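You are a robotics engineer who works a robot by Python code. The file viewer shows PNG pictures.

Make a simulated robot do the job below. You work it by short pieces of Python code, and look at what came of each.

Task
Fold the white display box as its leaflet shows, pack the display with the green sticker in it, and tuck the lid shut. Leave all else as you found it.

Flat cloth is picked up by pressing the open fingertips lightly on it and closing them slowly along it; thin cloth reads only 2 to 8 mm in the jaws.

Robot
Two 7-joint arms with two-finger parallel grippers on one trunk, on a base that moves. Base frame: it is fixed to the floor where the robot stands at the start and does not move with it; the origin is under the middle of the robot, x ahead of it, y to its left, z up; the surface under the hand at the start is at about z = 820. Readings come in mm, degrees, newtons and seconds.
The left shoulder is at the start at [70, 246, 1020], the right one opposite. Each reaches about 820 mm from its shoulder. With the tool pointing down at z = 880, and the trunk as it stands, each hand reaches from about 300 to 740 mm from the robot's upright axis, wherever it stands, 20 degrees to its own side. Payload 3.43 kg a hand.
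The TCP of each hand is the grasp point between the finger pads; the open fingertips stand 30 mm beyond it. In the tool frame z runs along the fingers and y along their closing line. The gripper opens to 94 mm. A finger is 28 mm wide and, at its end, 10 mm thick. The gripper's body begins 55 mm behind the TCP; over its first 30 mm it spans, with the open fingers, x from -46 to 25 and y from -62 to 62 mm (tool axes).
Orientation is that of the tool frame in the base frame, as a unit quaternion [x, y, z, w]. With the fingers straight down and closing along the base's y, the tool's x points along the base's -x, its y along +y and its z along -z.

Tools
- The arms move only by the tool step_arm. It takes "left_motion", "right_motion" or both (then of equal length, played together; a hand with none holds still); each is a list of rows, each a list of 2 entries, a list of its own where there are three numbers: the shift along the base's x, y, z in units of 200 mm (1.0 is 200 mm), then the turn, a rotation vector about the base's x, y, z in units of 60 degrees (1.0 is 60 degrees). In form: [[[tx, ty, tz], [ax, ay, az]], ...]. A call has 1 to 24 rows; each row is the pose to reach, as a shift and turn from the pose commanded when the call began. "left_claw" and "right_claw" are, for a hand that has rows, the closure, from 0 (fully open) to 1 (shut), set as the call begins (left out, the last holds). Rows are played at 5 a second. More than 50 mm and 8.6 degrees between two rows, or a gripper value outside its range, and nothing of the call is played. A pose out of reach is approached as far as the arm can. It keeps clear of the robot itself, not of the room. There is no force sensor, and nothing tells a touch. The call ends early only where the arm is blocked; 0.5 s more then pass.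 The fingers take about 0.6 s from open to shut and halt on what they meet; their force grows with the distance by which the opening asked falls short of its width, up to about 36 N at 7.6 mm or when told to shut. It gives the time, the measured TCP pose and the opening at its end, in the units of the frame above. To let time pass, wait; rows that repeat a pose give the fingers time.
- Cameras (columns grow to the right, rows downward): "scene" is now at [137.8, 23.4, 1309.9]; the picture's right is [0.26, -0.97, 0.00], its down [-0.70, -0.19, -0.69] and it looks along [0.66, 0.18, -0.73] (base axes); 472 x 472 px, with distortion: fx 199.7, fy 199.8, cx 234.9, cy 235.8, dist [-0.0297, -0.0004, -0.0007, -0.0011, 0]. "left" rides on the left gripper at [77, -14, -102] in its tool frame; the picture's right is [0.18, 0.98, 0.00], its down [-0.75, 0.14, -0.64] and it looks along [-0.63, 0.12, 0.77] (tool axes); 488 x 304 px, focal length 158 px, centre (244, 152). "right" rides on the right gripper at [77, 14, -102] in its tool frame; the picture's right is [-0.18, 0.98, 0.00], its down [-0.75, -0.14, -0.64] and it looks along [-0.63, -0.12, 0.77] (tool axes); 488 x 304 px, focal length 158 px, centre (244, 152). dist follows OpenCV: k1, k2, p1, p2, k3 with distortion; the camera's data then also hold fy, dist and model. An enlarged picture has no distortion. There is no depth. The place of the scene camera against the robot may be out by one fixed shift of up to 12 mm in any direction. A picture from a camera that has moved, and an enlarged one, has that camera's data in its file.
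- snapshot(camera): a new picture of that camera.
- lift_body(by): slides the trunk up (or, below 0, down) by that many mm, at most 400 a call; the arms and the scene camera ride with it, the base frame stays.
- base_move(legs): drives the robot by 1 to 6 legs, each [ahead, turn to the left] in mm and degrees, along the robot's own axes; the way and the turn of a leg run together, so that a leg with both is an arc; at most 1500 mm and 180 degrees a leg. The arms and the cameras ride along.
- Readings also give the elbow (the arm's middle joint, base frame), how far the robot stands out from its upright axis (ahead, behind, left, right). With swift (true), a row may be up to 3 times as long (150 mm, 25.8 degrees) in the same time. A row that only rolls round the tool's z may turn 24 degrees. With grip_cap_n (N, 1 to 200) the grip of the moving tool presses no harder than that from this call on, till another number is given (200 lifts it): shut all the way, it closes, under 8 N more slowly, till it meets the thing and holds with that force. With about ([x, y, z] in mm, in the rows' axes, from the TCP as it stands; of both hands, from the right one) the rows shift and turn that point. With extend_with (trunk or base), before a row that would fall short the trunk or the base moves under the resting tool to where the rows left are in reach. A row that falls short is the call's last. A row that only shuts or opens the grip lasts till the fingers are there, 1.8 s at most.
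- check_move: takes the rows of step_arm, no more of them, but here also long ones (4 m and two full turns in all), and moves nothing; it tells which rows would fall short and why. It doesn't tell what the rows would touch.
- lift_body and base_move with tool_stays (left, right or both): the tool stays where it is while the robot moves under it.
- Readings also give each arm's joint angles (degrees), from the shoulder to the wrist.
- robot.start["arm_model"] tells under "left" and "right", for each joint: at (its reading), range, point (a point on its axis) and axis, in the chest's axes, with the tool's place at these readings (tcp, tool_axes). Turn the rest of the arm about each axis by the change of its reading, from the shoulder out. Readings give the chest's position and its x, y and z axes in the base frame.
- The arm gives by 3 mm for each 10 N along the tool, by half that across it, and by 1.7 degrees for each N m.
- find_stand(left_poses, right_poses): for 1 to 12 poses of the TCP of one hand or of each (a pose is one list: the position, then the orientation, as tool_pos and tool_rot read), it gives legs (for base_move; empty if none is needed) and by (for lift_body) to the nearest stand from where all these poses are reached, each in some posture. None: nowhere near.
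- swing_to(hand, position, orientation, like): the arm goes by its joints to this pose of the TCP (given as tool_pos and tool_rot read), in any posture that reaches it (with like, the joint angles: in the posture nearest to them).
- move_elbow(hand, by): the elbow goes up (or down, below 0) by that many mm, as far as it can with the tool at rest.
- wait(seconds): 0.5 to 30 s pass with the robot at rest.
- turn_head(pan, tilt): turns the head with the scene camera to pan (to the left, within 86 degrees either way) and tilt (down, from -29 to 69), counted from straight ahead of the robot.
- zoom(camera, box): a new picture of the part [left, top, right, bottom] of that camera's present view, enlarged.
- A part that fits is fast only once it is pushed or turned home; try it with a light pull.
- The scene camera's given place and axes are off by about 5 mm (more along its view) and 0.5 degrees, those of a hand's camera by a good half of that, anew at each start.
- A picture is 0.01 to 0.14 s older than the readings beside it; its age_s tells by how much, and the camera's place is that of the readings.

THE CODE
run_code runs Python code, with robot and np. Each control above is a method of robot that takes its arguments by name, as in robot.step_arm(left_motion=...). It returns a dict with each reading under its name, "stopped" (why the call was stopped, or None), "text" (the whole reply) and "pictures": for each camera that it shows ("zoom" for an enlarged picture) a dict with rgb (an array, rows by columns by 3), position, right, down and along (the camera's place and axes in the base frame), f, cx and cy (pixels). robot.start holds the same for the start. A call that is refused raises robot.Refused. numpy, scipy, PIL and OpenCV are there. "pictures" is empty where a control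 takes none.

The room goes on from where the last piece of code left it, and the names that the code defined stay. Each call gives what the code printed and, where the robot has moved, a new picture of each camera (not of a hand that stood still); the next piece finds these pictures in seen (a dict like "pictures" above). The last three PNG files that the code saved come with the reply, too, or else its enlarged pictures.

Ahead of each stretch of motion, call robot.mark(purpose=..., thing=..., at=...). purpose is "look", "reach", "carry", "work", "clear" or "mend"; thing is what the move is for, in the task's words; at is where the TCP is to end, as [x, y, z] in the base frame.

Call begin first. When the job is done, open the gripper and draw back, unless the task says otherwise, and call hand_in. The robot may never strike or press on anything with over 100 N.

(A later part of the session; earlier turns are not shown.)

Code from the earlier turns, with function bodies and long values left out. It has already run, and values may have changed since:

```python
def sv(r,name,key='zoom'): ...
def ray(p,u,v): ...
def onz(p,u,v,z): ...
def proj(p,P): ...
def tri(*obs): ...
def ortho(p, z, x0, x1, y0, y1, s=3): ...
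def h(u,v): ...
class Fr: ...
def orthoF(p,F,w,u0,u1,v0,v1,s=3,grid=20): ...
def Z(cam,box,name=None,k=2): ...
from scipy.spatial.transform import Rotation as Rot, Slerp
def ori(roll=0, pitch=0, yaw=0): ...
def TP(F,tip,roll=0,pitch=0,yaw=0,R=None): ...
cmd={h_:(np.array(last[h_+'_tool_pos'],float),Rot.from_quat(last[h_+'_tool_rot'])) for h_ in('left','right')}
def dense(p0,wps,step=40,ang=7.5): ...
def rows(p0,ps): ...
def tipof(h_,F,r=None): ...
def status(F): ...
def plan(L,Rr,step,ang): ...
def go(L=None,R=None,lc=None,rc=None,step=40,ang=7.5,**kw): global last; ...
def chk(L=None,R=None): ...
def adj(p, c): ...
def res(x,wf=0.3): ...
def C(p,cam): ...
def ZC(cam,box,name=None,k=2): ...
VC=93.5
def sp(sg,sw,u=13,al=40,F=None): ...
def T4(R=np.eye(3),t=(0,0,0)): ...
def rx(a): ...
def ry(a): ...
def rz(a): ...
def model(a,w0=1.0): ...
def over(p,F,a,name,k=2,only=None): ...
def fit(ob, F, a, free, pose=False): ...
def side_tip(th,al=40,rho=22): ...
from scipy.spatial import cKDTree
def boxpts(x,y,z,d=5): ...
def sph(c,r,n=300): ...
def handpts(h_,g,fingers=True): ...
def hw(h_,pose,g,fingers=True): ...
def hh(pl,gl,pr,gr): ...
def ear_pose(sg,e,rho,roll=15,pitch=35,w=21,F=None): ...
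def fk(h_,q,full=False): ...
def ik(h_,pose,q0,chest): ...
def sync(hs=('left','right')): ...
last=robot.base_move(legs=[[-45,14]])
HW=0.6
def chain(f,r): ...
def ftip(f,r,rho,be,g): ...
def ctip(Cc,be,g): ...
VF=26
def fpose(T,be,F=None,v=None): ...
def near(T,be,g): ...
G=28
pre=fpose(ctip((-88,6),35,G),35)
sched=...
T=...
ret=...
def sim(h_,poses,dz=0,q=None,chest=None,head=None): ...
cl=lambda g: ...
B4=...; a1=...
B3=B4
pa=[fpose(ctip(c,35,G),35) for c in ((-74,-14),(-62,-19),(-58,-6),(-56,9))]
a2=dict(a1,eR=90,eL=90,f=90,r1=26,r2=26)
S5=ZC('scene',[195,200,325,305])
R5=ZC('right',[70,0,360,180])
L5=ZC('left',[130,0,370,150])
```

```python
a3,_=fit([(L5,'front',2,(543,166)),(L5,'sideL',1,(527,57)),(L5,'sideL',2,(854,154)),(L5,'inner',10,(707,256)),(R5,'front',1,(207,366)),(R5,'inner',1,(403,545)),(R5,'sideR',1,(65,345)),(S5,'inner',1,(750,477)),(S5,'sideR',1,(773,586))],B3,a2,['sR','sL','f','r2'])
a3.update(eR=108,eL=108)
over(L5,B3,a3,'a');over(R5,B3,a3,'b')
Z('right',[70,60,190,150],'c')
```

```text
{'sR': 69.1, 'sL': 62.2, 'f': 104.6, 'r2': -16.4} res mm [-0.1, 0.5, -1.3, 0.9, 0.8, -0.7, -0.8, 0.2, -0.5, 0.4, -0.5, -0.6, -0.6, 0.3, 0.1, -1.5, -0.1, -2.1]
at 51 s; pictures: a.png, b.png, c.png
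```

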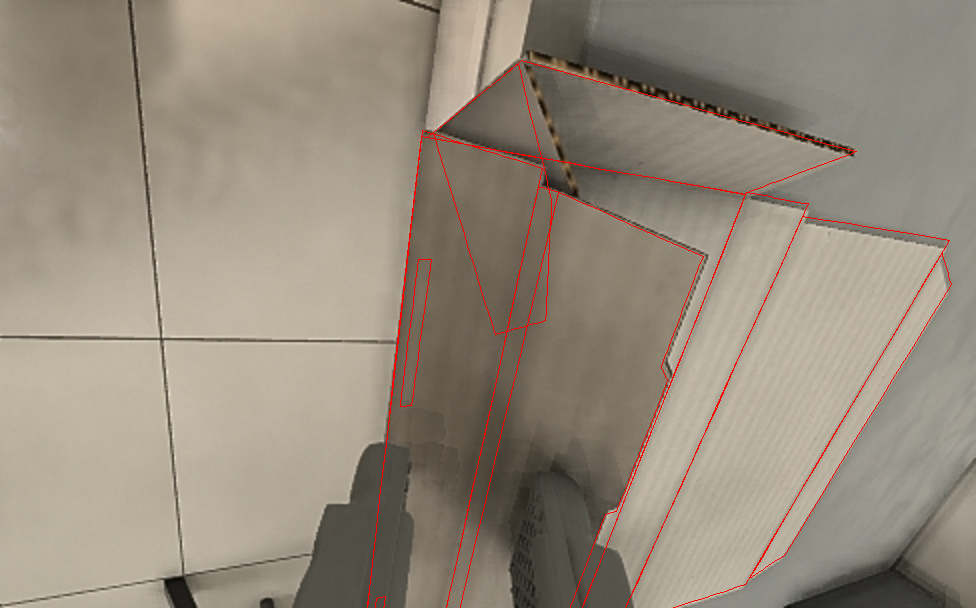

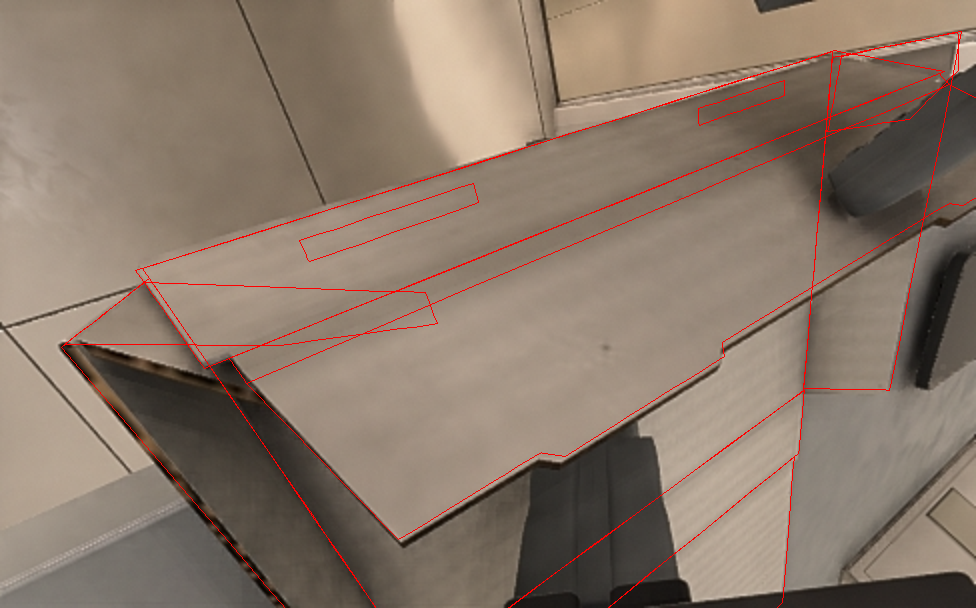

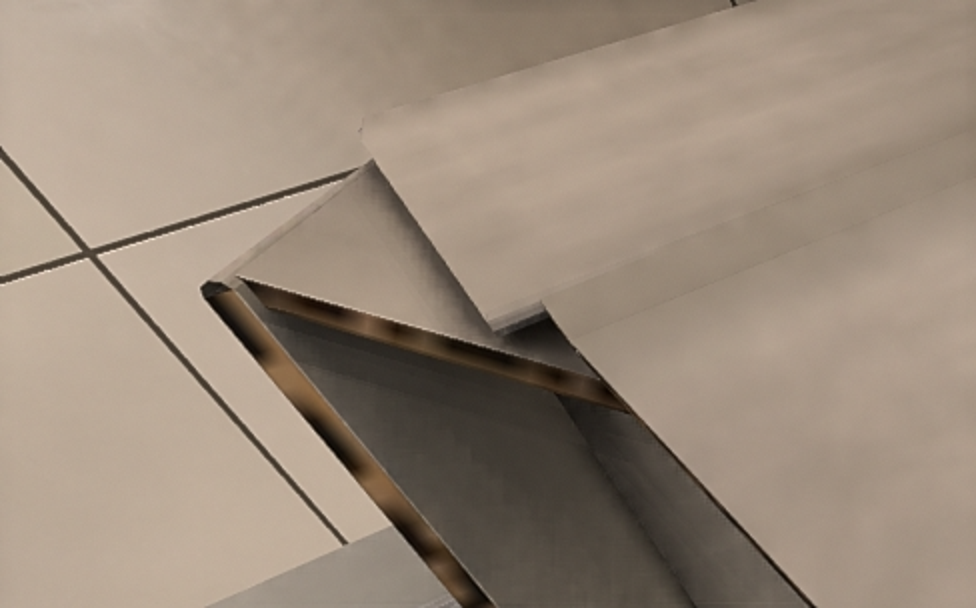

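```python
pb=[fpose(ctip(c,32,G),32) for c in ((10,58),(-2,62),(-12,66),(-18,73),(-17,81))]
robot.mark(purpose='reach',thing='inner front wall of the box',at=pb[-1][0].tolist())
go(L=pb,step=14)
status(B3)
a2=dict(a1,f=55,r1=2,r2=2,eR=80,eL=80)
S5=ZC('scene',[195,200,325,305]); over(S5,B3,a2,'c')
R5=ZC('right',[70,0,360,180]); over(R5,B3,a2,'b')
L5=ZC('left',[160,0,400,150]); over(L5,B3,a2,'a')
```

```text
left tip [-38.7  26.5  68.8] err [-1.4  0.6  0.5] [-0.  -0.1  0. ] w 28.1 q [114.2, 36.8, 79.3, 130.2, -74.5, -99.2, 35.8]
right tip [ 67.9 -19.2   5.7] err [1.  0.3 3.6] [ 0.3 -0.2 -0.3] w 0.0 q [96.5, 31.8, 77.0, 87.0, 109.8, 58.4, -154.4]
t 52.0 chest [-45.1, -4.3, 1021.4] stopped None
at 52 s; pictures: scene, left, c.png, b.png, a.png
```

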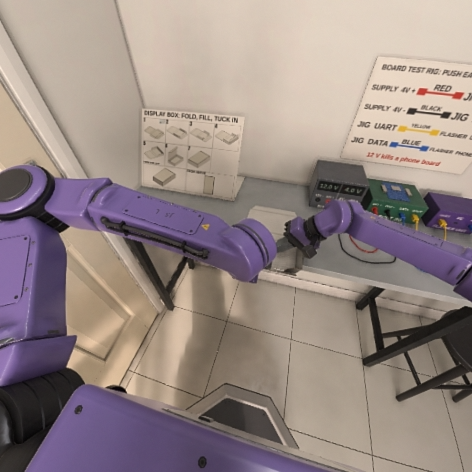

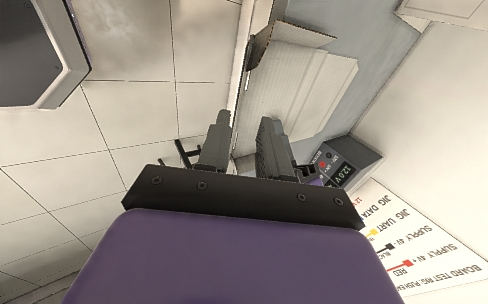

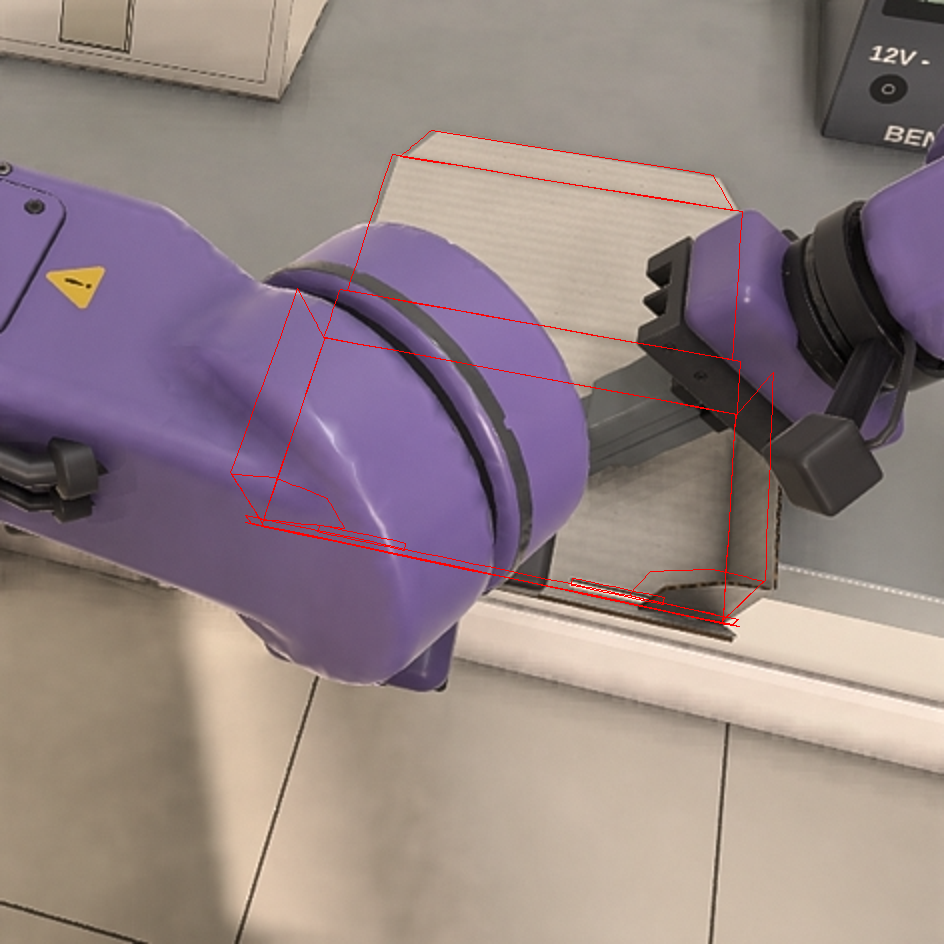

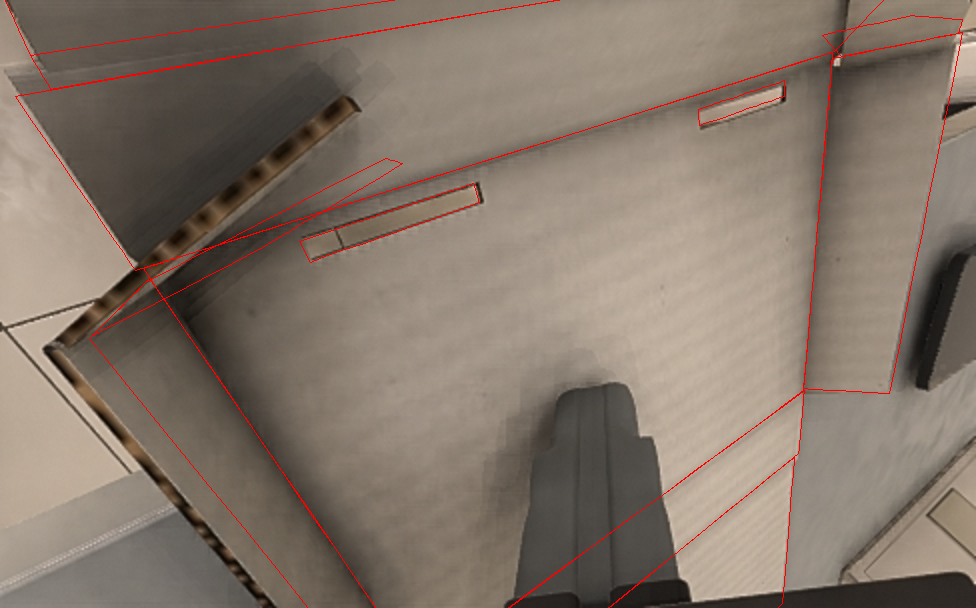

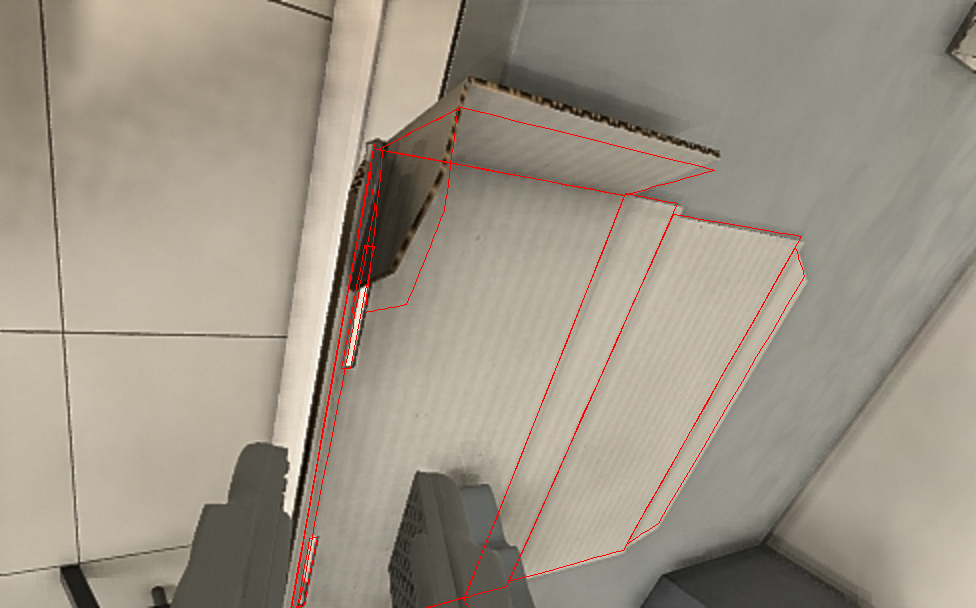

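```python
a3,_=fit([(L5,'sideL',1,(469,78)),(L5,'sideL',2,(719,154)),(L5,'earL',1,(357,290)),(L5,'earL',2,(394,272)),(R5,'front',1,(6,72)),(R5,'sideR',1,(50,349)),(R5,'earR',2,(353,103)),(S5,'sideR',1,(776,588)),(S5,'inner',1,(733,640)),(L5,'front',2,(368,143))],B3,a2,['sR','sL','eR','eL','f','r2'])
over(L5,B3,a3,'a')
Z('left',[225,10,305,90],'b');Z('right',[70,0,200,120],'c')
for n in('earR','earL'): print(model(a3)[n].round(1))
```

```text
{'sR': 67.0, 'sL': 57.1, 'eR': 70.2, 'eL': 67.7, 'f': 51.6, 'r2': -4.1} res mm [-2.6, 0.6, -1.4, -1.4, -1.2, 1.6, 0.3, 0.1, -0.7, 0.8, 0.0, 0.1, -1.0, 0.8, -0.5, -1.5, 0.7, 0.1, -1.1, 2.5]
[[   1.5  -94.5    3.3]
 [ -12.4  -59.    18.4]
 [ -12.4  -66.2   35.4]
 [  -5.6  -87.5   37.5]
 [   1.5 -105.7   29.8]]
[[  1.5  94.9   3.1]
 [-14.   63.   23.7]
 [-14.   73.1  39.3]
 [ -6.5  94.2  37.8]
 [  1.5 110.5  27.3]]
at 52 s; pictures: a.png, b.png, c.png
```

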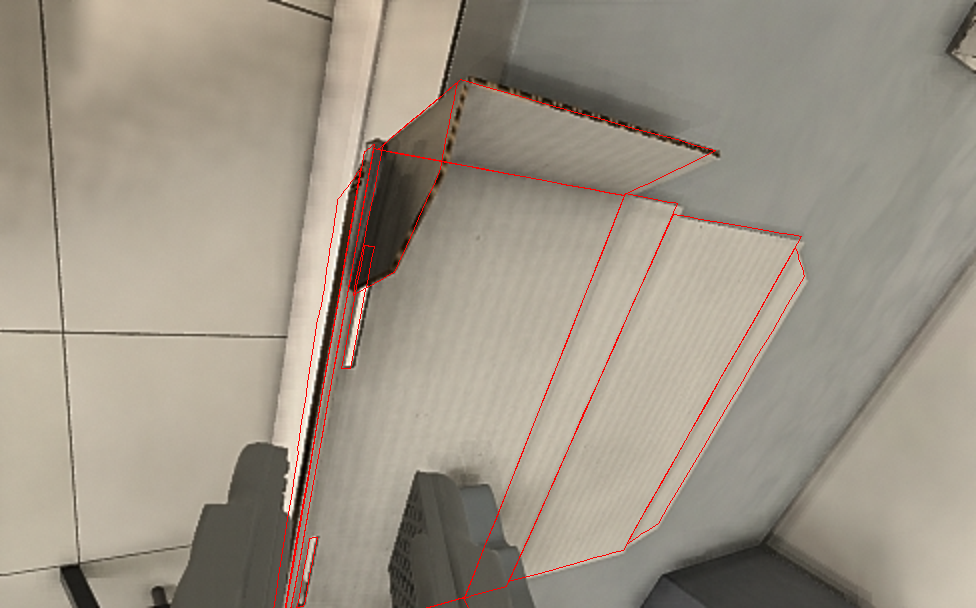

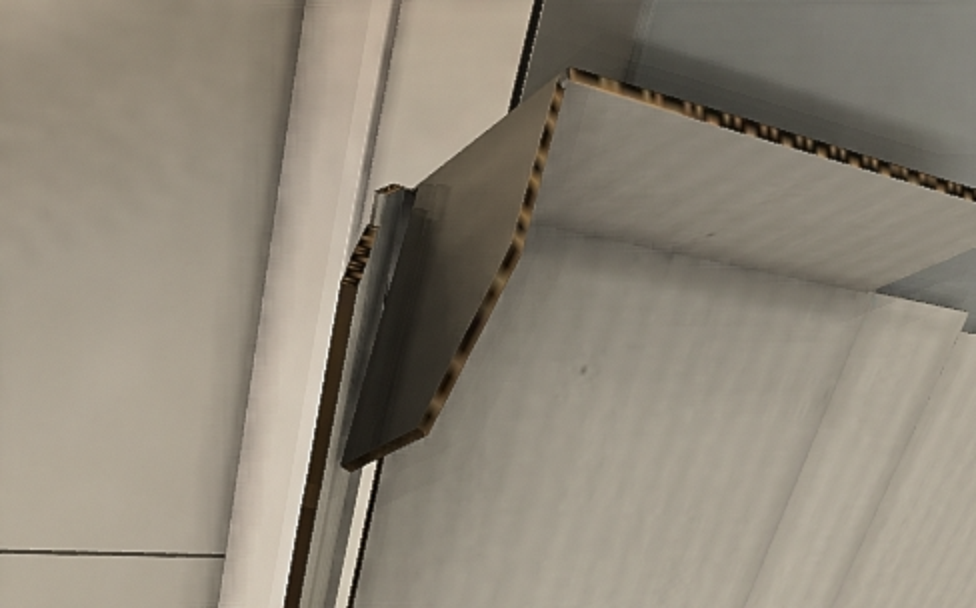

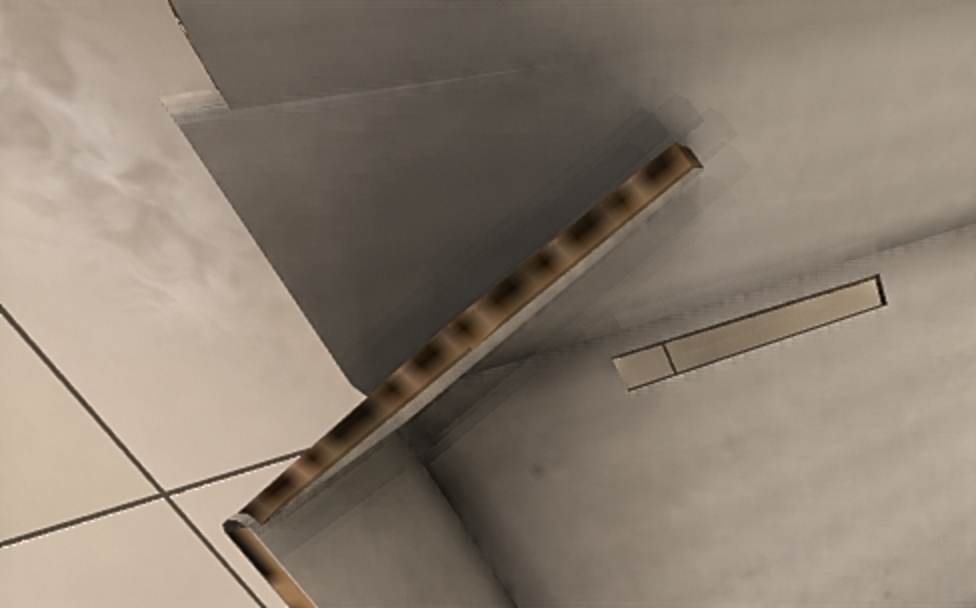

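```python
GR=70
vc=-94.0+GR/2
pinch=fpose((-30.5,42),35)
R1=[TP(B3,[66,-22,20],38),TP(B3,[68,-50,50],20),TP(B3,[70,vc-19,58],0)]
R2=[TP(B3,[70,vc-19,30]),TP(B3,[70,vc-19,9])]
R3=[TP(B3,[70,vc-10,7]),TP(B3,[70,vc,6])]
print([hh(pinch,28,p,GR) for p in R1+R2+R3])
chk(L=[pinch],R=R1+R2+R3)
robot.mark(purpose='reach',thing='right side wall of the box',at=R2[-1][0].tolist())
go(L=[pinch+(8,)],R=R1)
go(L=[pinch],R=[R1[-1]]+[r+(18,) for r in R2],lc=1,rc=cl(GR))
status(B3)
a2=dict(a3,f=54,r1=0,r2=0)
S5=ZC('scene',[195,200,325,305]); over(S5,B3,a2,'c')
R5=ZC('right',[120,0,440,200]); over(R5,B3,a2,'b')
L5=ZC('left',[160,0,400,150]); over(L5,B3,a2,'a')
```

```text
[np.float64(63.0), np.float64(68.0), np.float64(59.0), np.float64(50.0), np.float64(44.0), np.float64(37.0), np.float64(28.0)]
every row is in reach
left tip [-31.   27.5  41.3] err [-0.4  1.6 -0.7] [-0.2  0.1  0.1] w 1.2 q [110.6, 36.0, 76.5, 131.4, -83.3, -98.2, 38.8]
right tip [ 66.8 -78.2   9. ] err [-3.3 -0.   0. ] [-0.2 -0.1 -0.1] w 70.4 q [114.7, 13.5, 60.2, 78.4, 93.5, 87.9, -151.7]
t 57.2 chest [-44.3, -5.5, 1022.6] stopped None
at 57 s; pictures: scene, right, left, c.png, b.png, a.png
```

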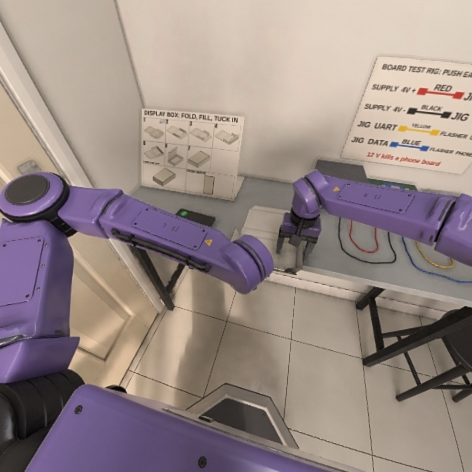

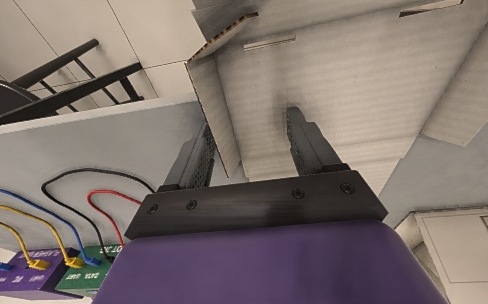

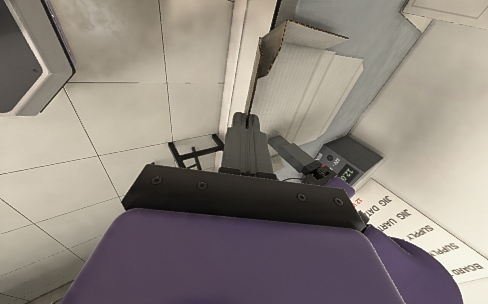

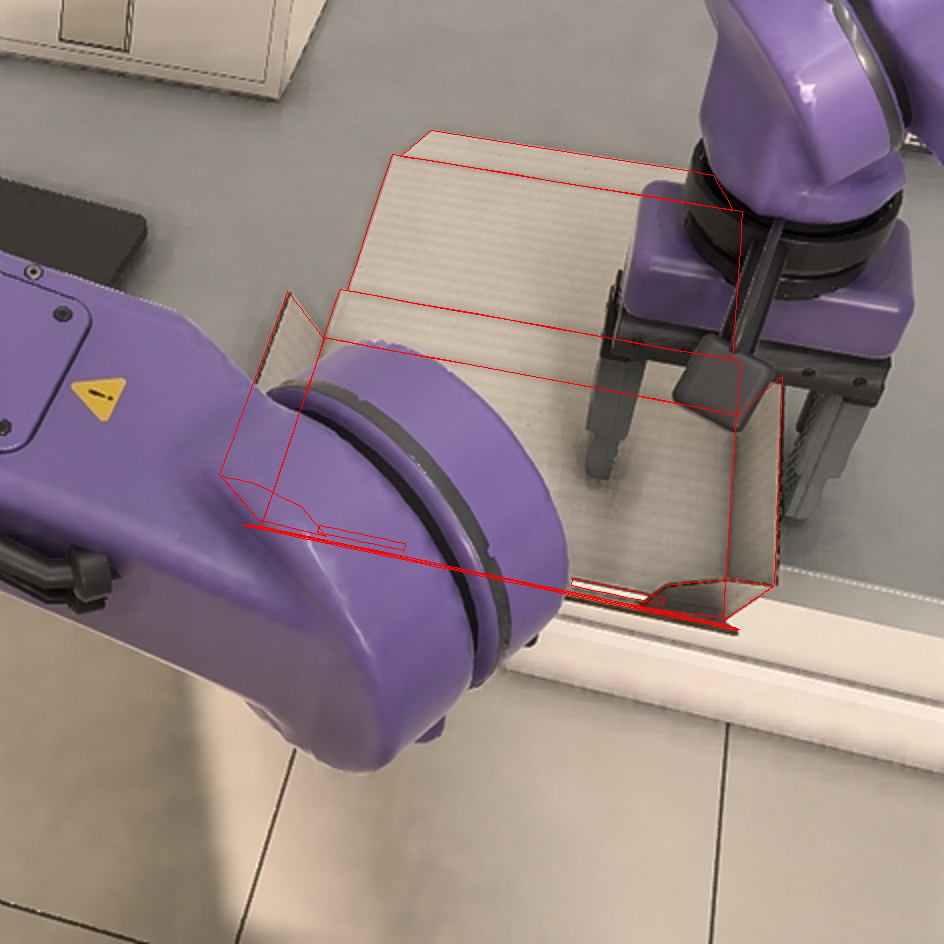

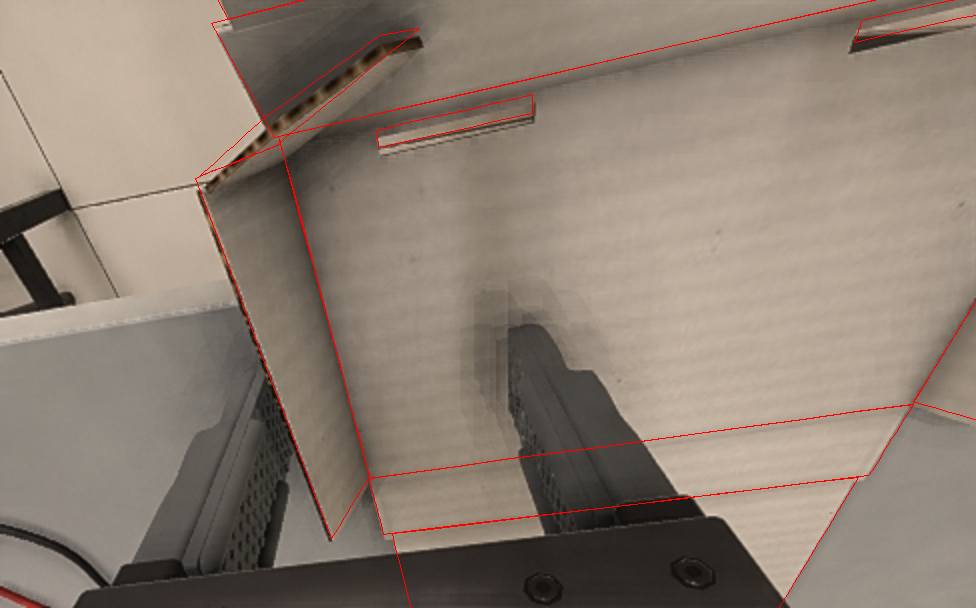

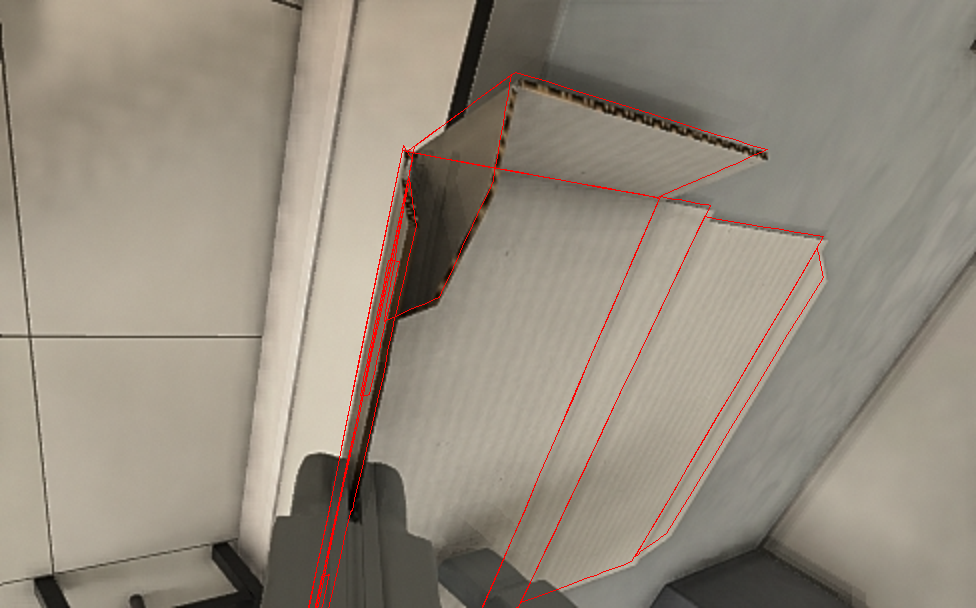

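```python
R3=[TP(B3,[71,vc-13,7]),TP(B3,[71,vc-6,6]),TP(B3,[71,vc,5]),TP(B3,[71,vc,4]),TP(B3,[71,vc,-4.5])]
robot.mark(purpose='work',thing='right side wall of the box',at=R3[-1][0].tolist())
go(R=R3)
status(B3)
a2=dict(a3,f=54,r1=0,r2=0,sR=90,eR=88)
S5=ZC('scene',[195,200,325,305]); over(S5,B3,a2,'c')
R5=ZC('right',[120,0,440,200]); over(R5,B3,a2,'b')
L5=ZC('left',[160,0,400,150]); over(L5,B3,a2,'a')
```

```text
left tip [-31.4  27.7  40.8] err [-0.8  1.6 -1.2] [0.1 0.2 0.2] w 1.2 q [110.5, 35.7, 76.3, 131.1, -83.3, -98.5, 39.1]
right tip [ 69.2 -59.7   5. ] err [-1.9 -0.3  9.5] [-0.7 -0.3 -0.1] w 70.3 q [113.3, 9.6, 60.5, 74.6, 93.4, 88.6, -151.5]
t 58.6 chest [-44.7, -6.1, 1023.3] stopped None
at 59 s; pictures: scene, right, c.png, b.png, a.png
```

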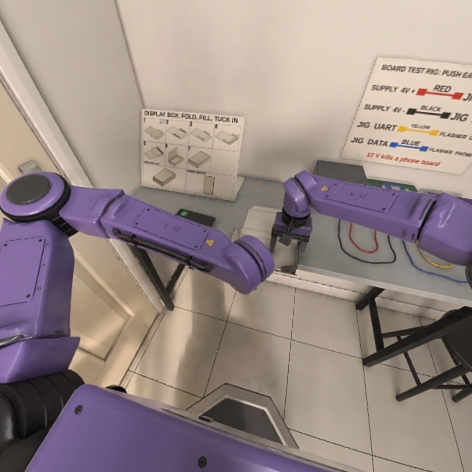

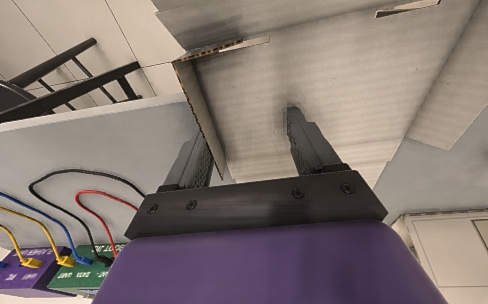

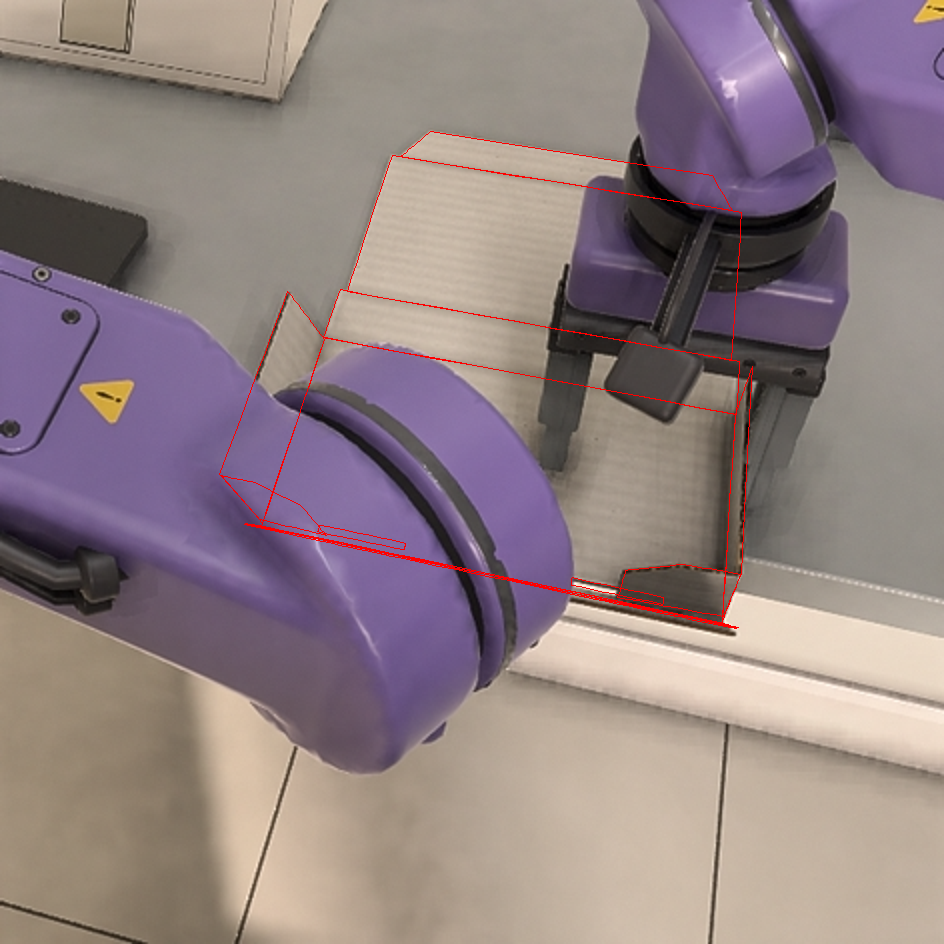

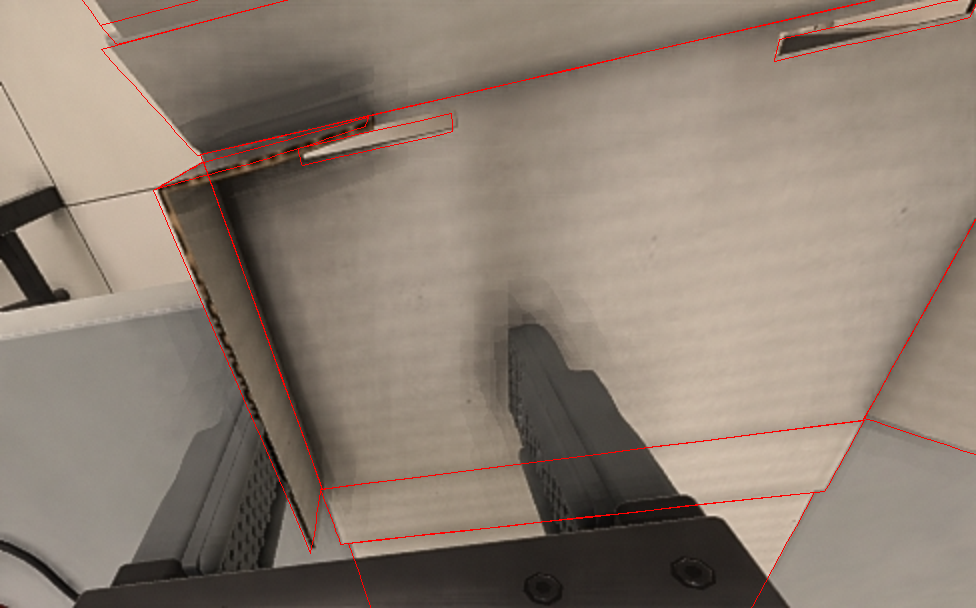

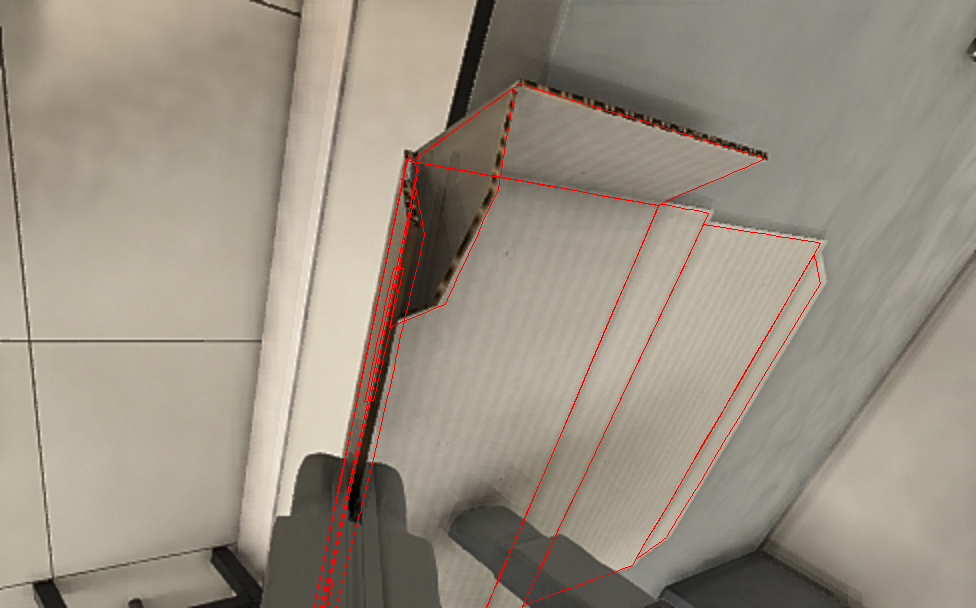

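```python
p=ZC('left',[258,112,308,143],'a')
Rr=Rot.from_quat(last['right_tool_rot']).as_matrix();Pr=np.array(last['right_tool_pos'])
for t in ([12,35,30],[-12,35,30],[12,45,30],[-12,45,30]): print(t,(proj(p,Pr+Rr@np.array(t))[0]*2).round(0),B3.l(Pr+Rr@np.array(t)).round(1))
Z('scene',[280,228,320,268],'b');Z('right',[160,100,240,200],'c')
```

```text
[12, 35, 30] [226. 402.] [ 57.3 -24.7   4.5]
[-12, 35, 30] [424. 353.] [ 81.3 -24.8   4.6]
[12, 45, 30] [260. 298.] [ 57.3 -14.7   4.4]
[-12, 45, 30] [462. 253.] [ 81.3 -14.8   4.5]
at 59 s; pictures: a.png, b.png, c.png
```

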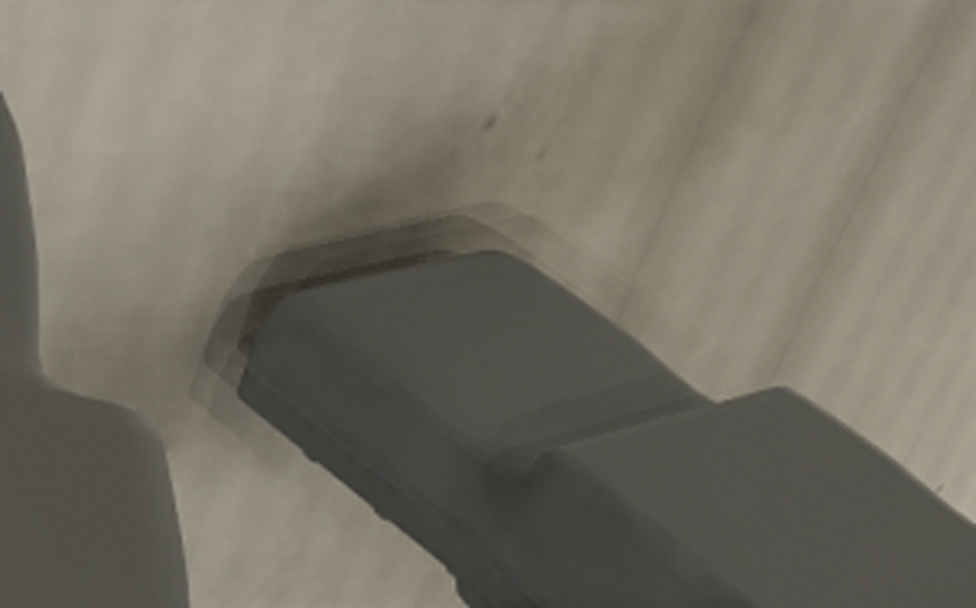

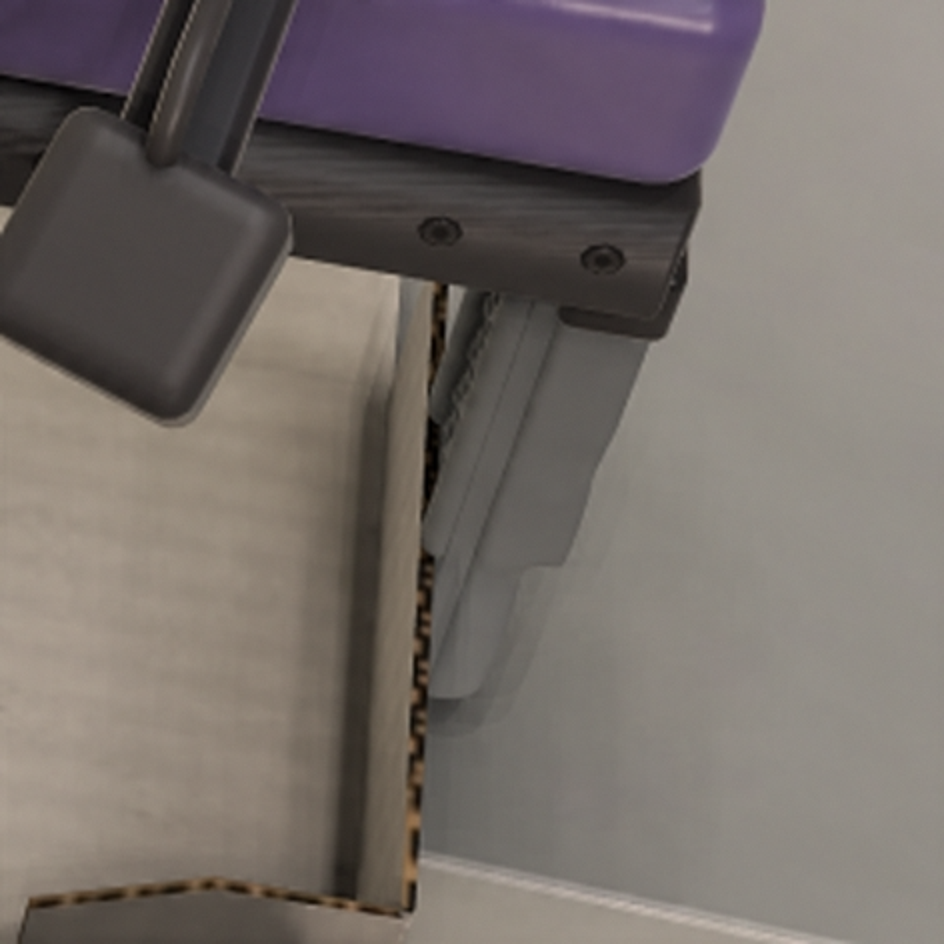

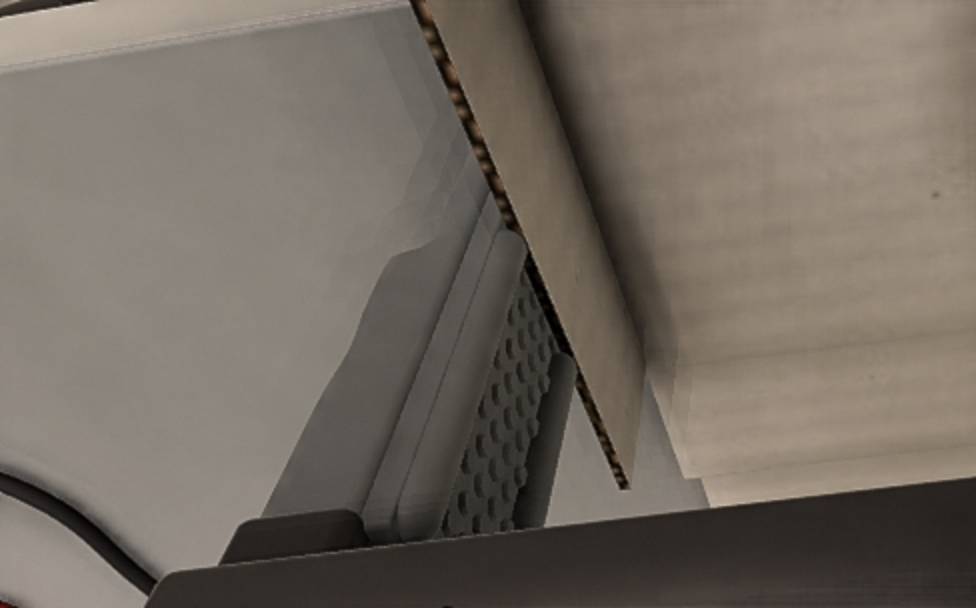

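```python
GA=48.
nn=np.array([np.cos(np.radians(GA)),-np.sin(np.radians(GA)),0]);tt=np.array([-nn[1],nn[0],0])
def dR(la): return rz(-GA)@ori(0,la,-90)
def dpose_far(Pc,la,g):
    Rl=dR(la); return np.array(Pc,float)-g/2*Rl[:,1],Rl
def dpose_near(nc,tc,w,la,g):
    Rl=dR(la); return nc*nn+tc*tt+[0,0,w]+g/2*Rl[:,1],Rl
fp0=boxpts((-13,13),(0,10),(-28,0),0.7); 
k_=(fp0[:,1]>7)&(fp0[:,2]>-3)&((fp0[:,1]-7)**2+(fp0[:,2]+3)**2>9); fp0=np.vstack([fp0[~k_],boxpts((-14,14),(0,15),(-70,-25),1)])
def fing(TR,g,s): T,Rl=TR; return (fp0*[1,s,1]+[0,s*g/2,0])@Rl.T+T
def rneed(TR,g,f=90):
    P=fing(TR,g,1); P=P[np.abs(P[:,1])<89]; Lm=np.where((P[:,1]>36)&(P[:,1]<68),32.7,30.5)
    for r in np.arange(185,-1,-1.):
        p1,p2,d=chain(f,r);N=np.array([-d[1],d[0]]);N=N if N@np.array([-np.sin(np.radians(f+r)),-np.cos(np.radians(f+r))])>0 else -N
        Q=P[:,[0,2]]-p2;a=Q@d;b=Q@N;m=(a>0)&(a<Lm)&(b<0.75)&(b>-2)
        if m.any(): i=np.argmin(np.where(m,b,9)); return r,round(a[i],0)
    return None
def snear(TR,g):
    P=fing(TR,g,-1); m=(P[:,0]>1.5)&(P[:,1]>94); s=f=None
    rad=np.hypot(P[:,1]-VC,P[:,2]-HW); m&=rad<32.2
    if m.any(): s=np.max(np.degrees(np.arctan2(P[m,2]-HW,P[m,1]-VC)+np.arcsin(0.75/rad[m]))).round(0)
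    rad=np.hypot(P[:,0],P[:,2]-HW); m=(P[:,1]<94.5)&(rad<33)
    if m.any(): f=np.max(np.degrees(np.arctan2(P[m,2]-HW,-P[m,0])+np.arcsin(0.75/rad[m]))).round(0)
    return s,f
def rep(TR,g):
    T,Rl=TR; P=fing(TR,g,1); lo=P[P[:,2]<34]
    print('g',g,'far',(T+g/2*Rl[:,1]).round(1),'near',(T-g/2*Rl[:,1]).round(1),'r',rneed(TR,g),'side,f',snear(TR,g),'far vmax',lo[:,1].max().round(1) if len(lo) else None)
print(dR(20).round(2))
G2=46
ph1=[dpose_far(Pc,la,G2) for Pc,la in (((-17,72,50),30),((-5,72,51),30),((6,72,50),30),((14,72,47),30),((21,72,43),26),((26,72,38),17))]
for TR in ph1: rep(TR,G2)
ph2=[(dpose_near(nc,tc,w,la,g),g) for nc,tc,w,la,g in ((-71,71,26,10,46),(-70.3,70,25,4,46),(-70.3,69,22,0,42),(-70.3,68,17,0,37),(-70.3,67,13,0,31),(-70.3,66,10,0,25),(-70.3,66,9,0,19))]
for TR,g in ph2: rep(TR,g)
```

```text
[[ 0.74  0.63  0.23]
 [ 0.67 -0.7  -0.25]
 [-0.    0.34 -0.94]]
g 46 far [-17.  72.  50.] near [-43.7 101.6  27. ] r None side,f (None, None) far vmax None
g 46 far [-5. 72. 51.] near [-31.7 101.6  28. ] r (np.float64(26.0), np.float64(20.0)) side,f (None, None) far vmax None
g 46 far [ 6. 72. 50.] near [-20.7 101.6  27. ] r (np.float64(49.0), np.float64(24.0)) side,f (None, None) far vmax None
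g 46 far [14. 72. 47.] near [-12.7 101.6  24. ] r (np.float64(66.0), np.float64(24.0)) side,f (None, np.float64(50.0)) far vmax None
g 46 far [21. 72. 43.] near [ -6.7 102.7  22.8] r (np.float64(78.0), np.float64(29.0)) side,f (np.float64(55.0), np.float64(56.0)) far vmax None
g 46 far [26. 72. 38.] near [ -3.4 104.7  24.6] r (np.float64(88.0), np.float64(30.0)) side,f (np.float64(59.0), None) far vmax None
g 46 far [35.6 66.6 34. ] near [  5.3 100.3  26. ] r (np.float64(97.0), np.float64(23.0)) side,f (np.float64(83.0), np.float64(89.0)) far vmax 75.3
g 46 far [35.7 65.  28.2] near [ 5.  99.1 25. ] r (np.float64(110.0), np.float64(24.0)) side,f (np.float64(86.0), np.float64(91.0)) far vmax 74.0
g 42 far [32.3 67.2 22. ] near [ 4.2 98.4 22. ] r (np.float64(126.0), np.float64(23.0)) side,f (np.float64(86.0), np.float64(91.0)) far vmax 75.9
g 37 far [28.3 70.2 17. ] near [ 3.5 97.7 17. ] r (np.float64(142.0), np.float64(23.0)) side,f (np.float64(87.0), np.float64(91.0)) far vmax 78.9
g 31 far [23.5 74.  13. ] near [ 2.8 97.1 13. ] r (np.float64(156.0), np.float64(24.0)) side,f (np.float64(86.0), np.float64(93.0)) far vmax 82.7
g 25 far [18.7 77.8 10. ] near [ 2.  96.4 10. ] r (np.float64(169.0), np.float64(25.0)) side,f (np.float64(87.0), np.float64(92.0)) far vmax 86.5
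g 19 far [14.7 82.3  9. ] near [ 2.  96.4  9. ] r (np.float64(179.0), np.float64(25.0)) side,f (np.float64(87.0), np.float64(93.0)) far vmax 91.0
at 59 s; pictures: none, as the robot has not moved
```

```python
def DP(TR,F=None): return TP(F or B3,TR[0],R=TR[1])
def panelpts(a,only=None,d=2):
    out=[]
    from matplotlib.path import Path as _P
    return out
def surf(a,only=None,d=1.5):
    out=[]
    for n,Q in model(a,HW).items():
        if n.startswith('slot') or (only and not any(n.startswith(o) for o in only)): continue
        c=Q.mean(0)
        for i in range(len(Q)):
            A_,B_=Q[i]-c,Q[(i+1)%len(Q)]-c; m=int(max(np.linalg.norm(A_),np.linalg.norm(B_),np.linalg.norm(A_-B_))/d)+2
            s,t=np.meshgrid(np.linspace(0,1,m),np.linspace(0,1,m));k=s+t<=1.0001
            out.append(c+s[k,None]*A_+t[k,None]*B_)
    return np.vstack(out)
def clear(h_,poses,g,a,F=None,only=None):
    tr=cKDTree(surf(a,only)); return [float(tr.query((F or B3).l(hw(h_,p,g)))[0].min().round(0)) for p in poses]
wd=fpose((-47,65),35)
mid=TP(B3,[-74,56,62],R=Slerp([0,1],Rot.from_matrix([ori(0,35,-90),dR(20)]))(0.5).as_matrix())
app=[wd,mid,DP(dpose_far((-64,70,58),20,G2)),DP(dpose_far((-58,72,43),20,G2))]
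print(clear('left',dense(cmd['left'],app,12),G2,a2))
p1=[DP(dpose_far(Pc,la,G2)) for Pc,la in (((-44,72,46),22),((-30,72,50),24),((-17,72,51),27),((-5,72,51),30),((6,72,50),30))]
chk(L=app+p1+[DP(TR) for TR in ph1[3:]]+[DP(TR) for TR,g in ph2])
holdR=TP(B3,[71,vc-1.5,-3.5],-4)
robot.mark(purpose='work',thing='white display box',at=holdR[0].tolist())
go(R=[holdR+(3,)],ang=2)
status(B3)
```

```text
[23.0, 23.0, 25.0, 21.0, 18.0, 18.0, 18.0, 15.0, 12.0, 10.0, 9.0, 5.0, 4.0]
every row is in reach
left tip [-31.4  27.8  41. ] err [-0.8  1.7 -1. ] [0.1 0.2 0.2] w 1.2 q [110.6, 35.7, 76.4, 131.2, -83.2, -98.5, 39.1]
right tip [ 70.5 -60.6   3.7] err [-0.7  0.   7.2] [-0.2 -0.4  0. ] w 70.5 q [113.9, 7.0, 59.1, 72.9, 92.6, 91.0, -152.0]
t 59.4 chest [-44.3, -6.0, 1022.9] stopped None
at 59 s; pictures: scene, right
```

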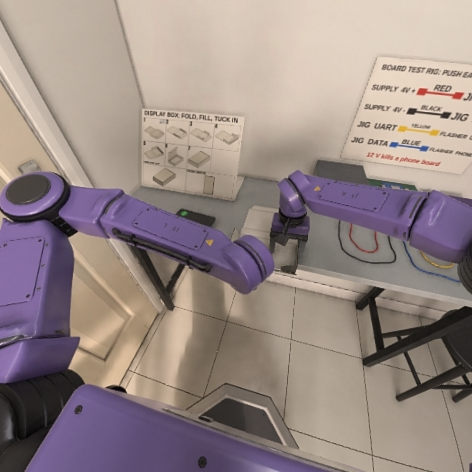

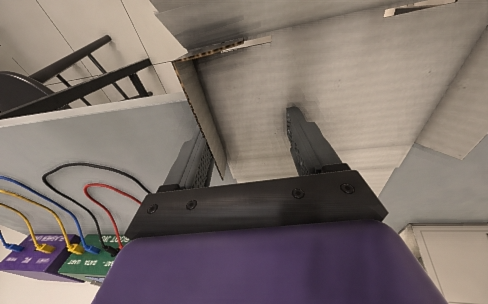

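```python
robot.mark(purpose='reach',thing='front wall of the box',at=app[-1][0].tolist())
go(L=[cmd['left'],fpose((-38,53),35)]+app,lc=cl(G2),step=25,ang=8)
robot.mark(purpose='work',thing='front wall of the box',at=p1[-1][0].tolist())
go(L=p1,step=15)
status(B3)
a2=dict(a3,f=90,r1=25,r2=25,sR=91,eR=90,eL=95)
S5=ZC('scene',[195,200,325,305]); over(S5,B3,a2,'c')
R5=ZC('right',[150,0,488,210]); over(R5,B3,a2,'b')
L5=ZC('left',[130,20,370,170]); over(L5,B3,a2,'a')
```

```text
left tip [-8.  86.8 38.6] err [-0.5 -0.   0.2] [ 0.1  0.4 -0. ] w 45.4 q [96.1, 63.3, 89.3, 126.9, -72.4, -74.9, -51.3]
right tip [ 70.8 -60.3   3.8] err [-0.4  0.2  7.3] [ 0.  -0.4 -0.2] w 70.8 q [115.0, 6.5, 57.8, 72.9, 94.5, 90.0, -151.9]
t 64.9 chest [-45.8, -4.5, 1019.4] stopped None
at 65 s; pictures: scene, left, c.png, b.png, a.png
```

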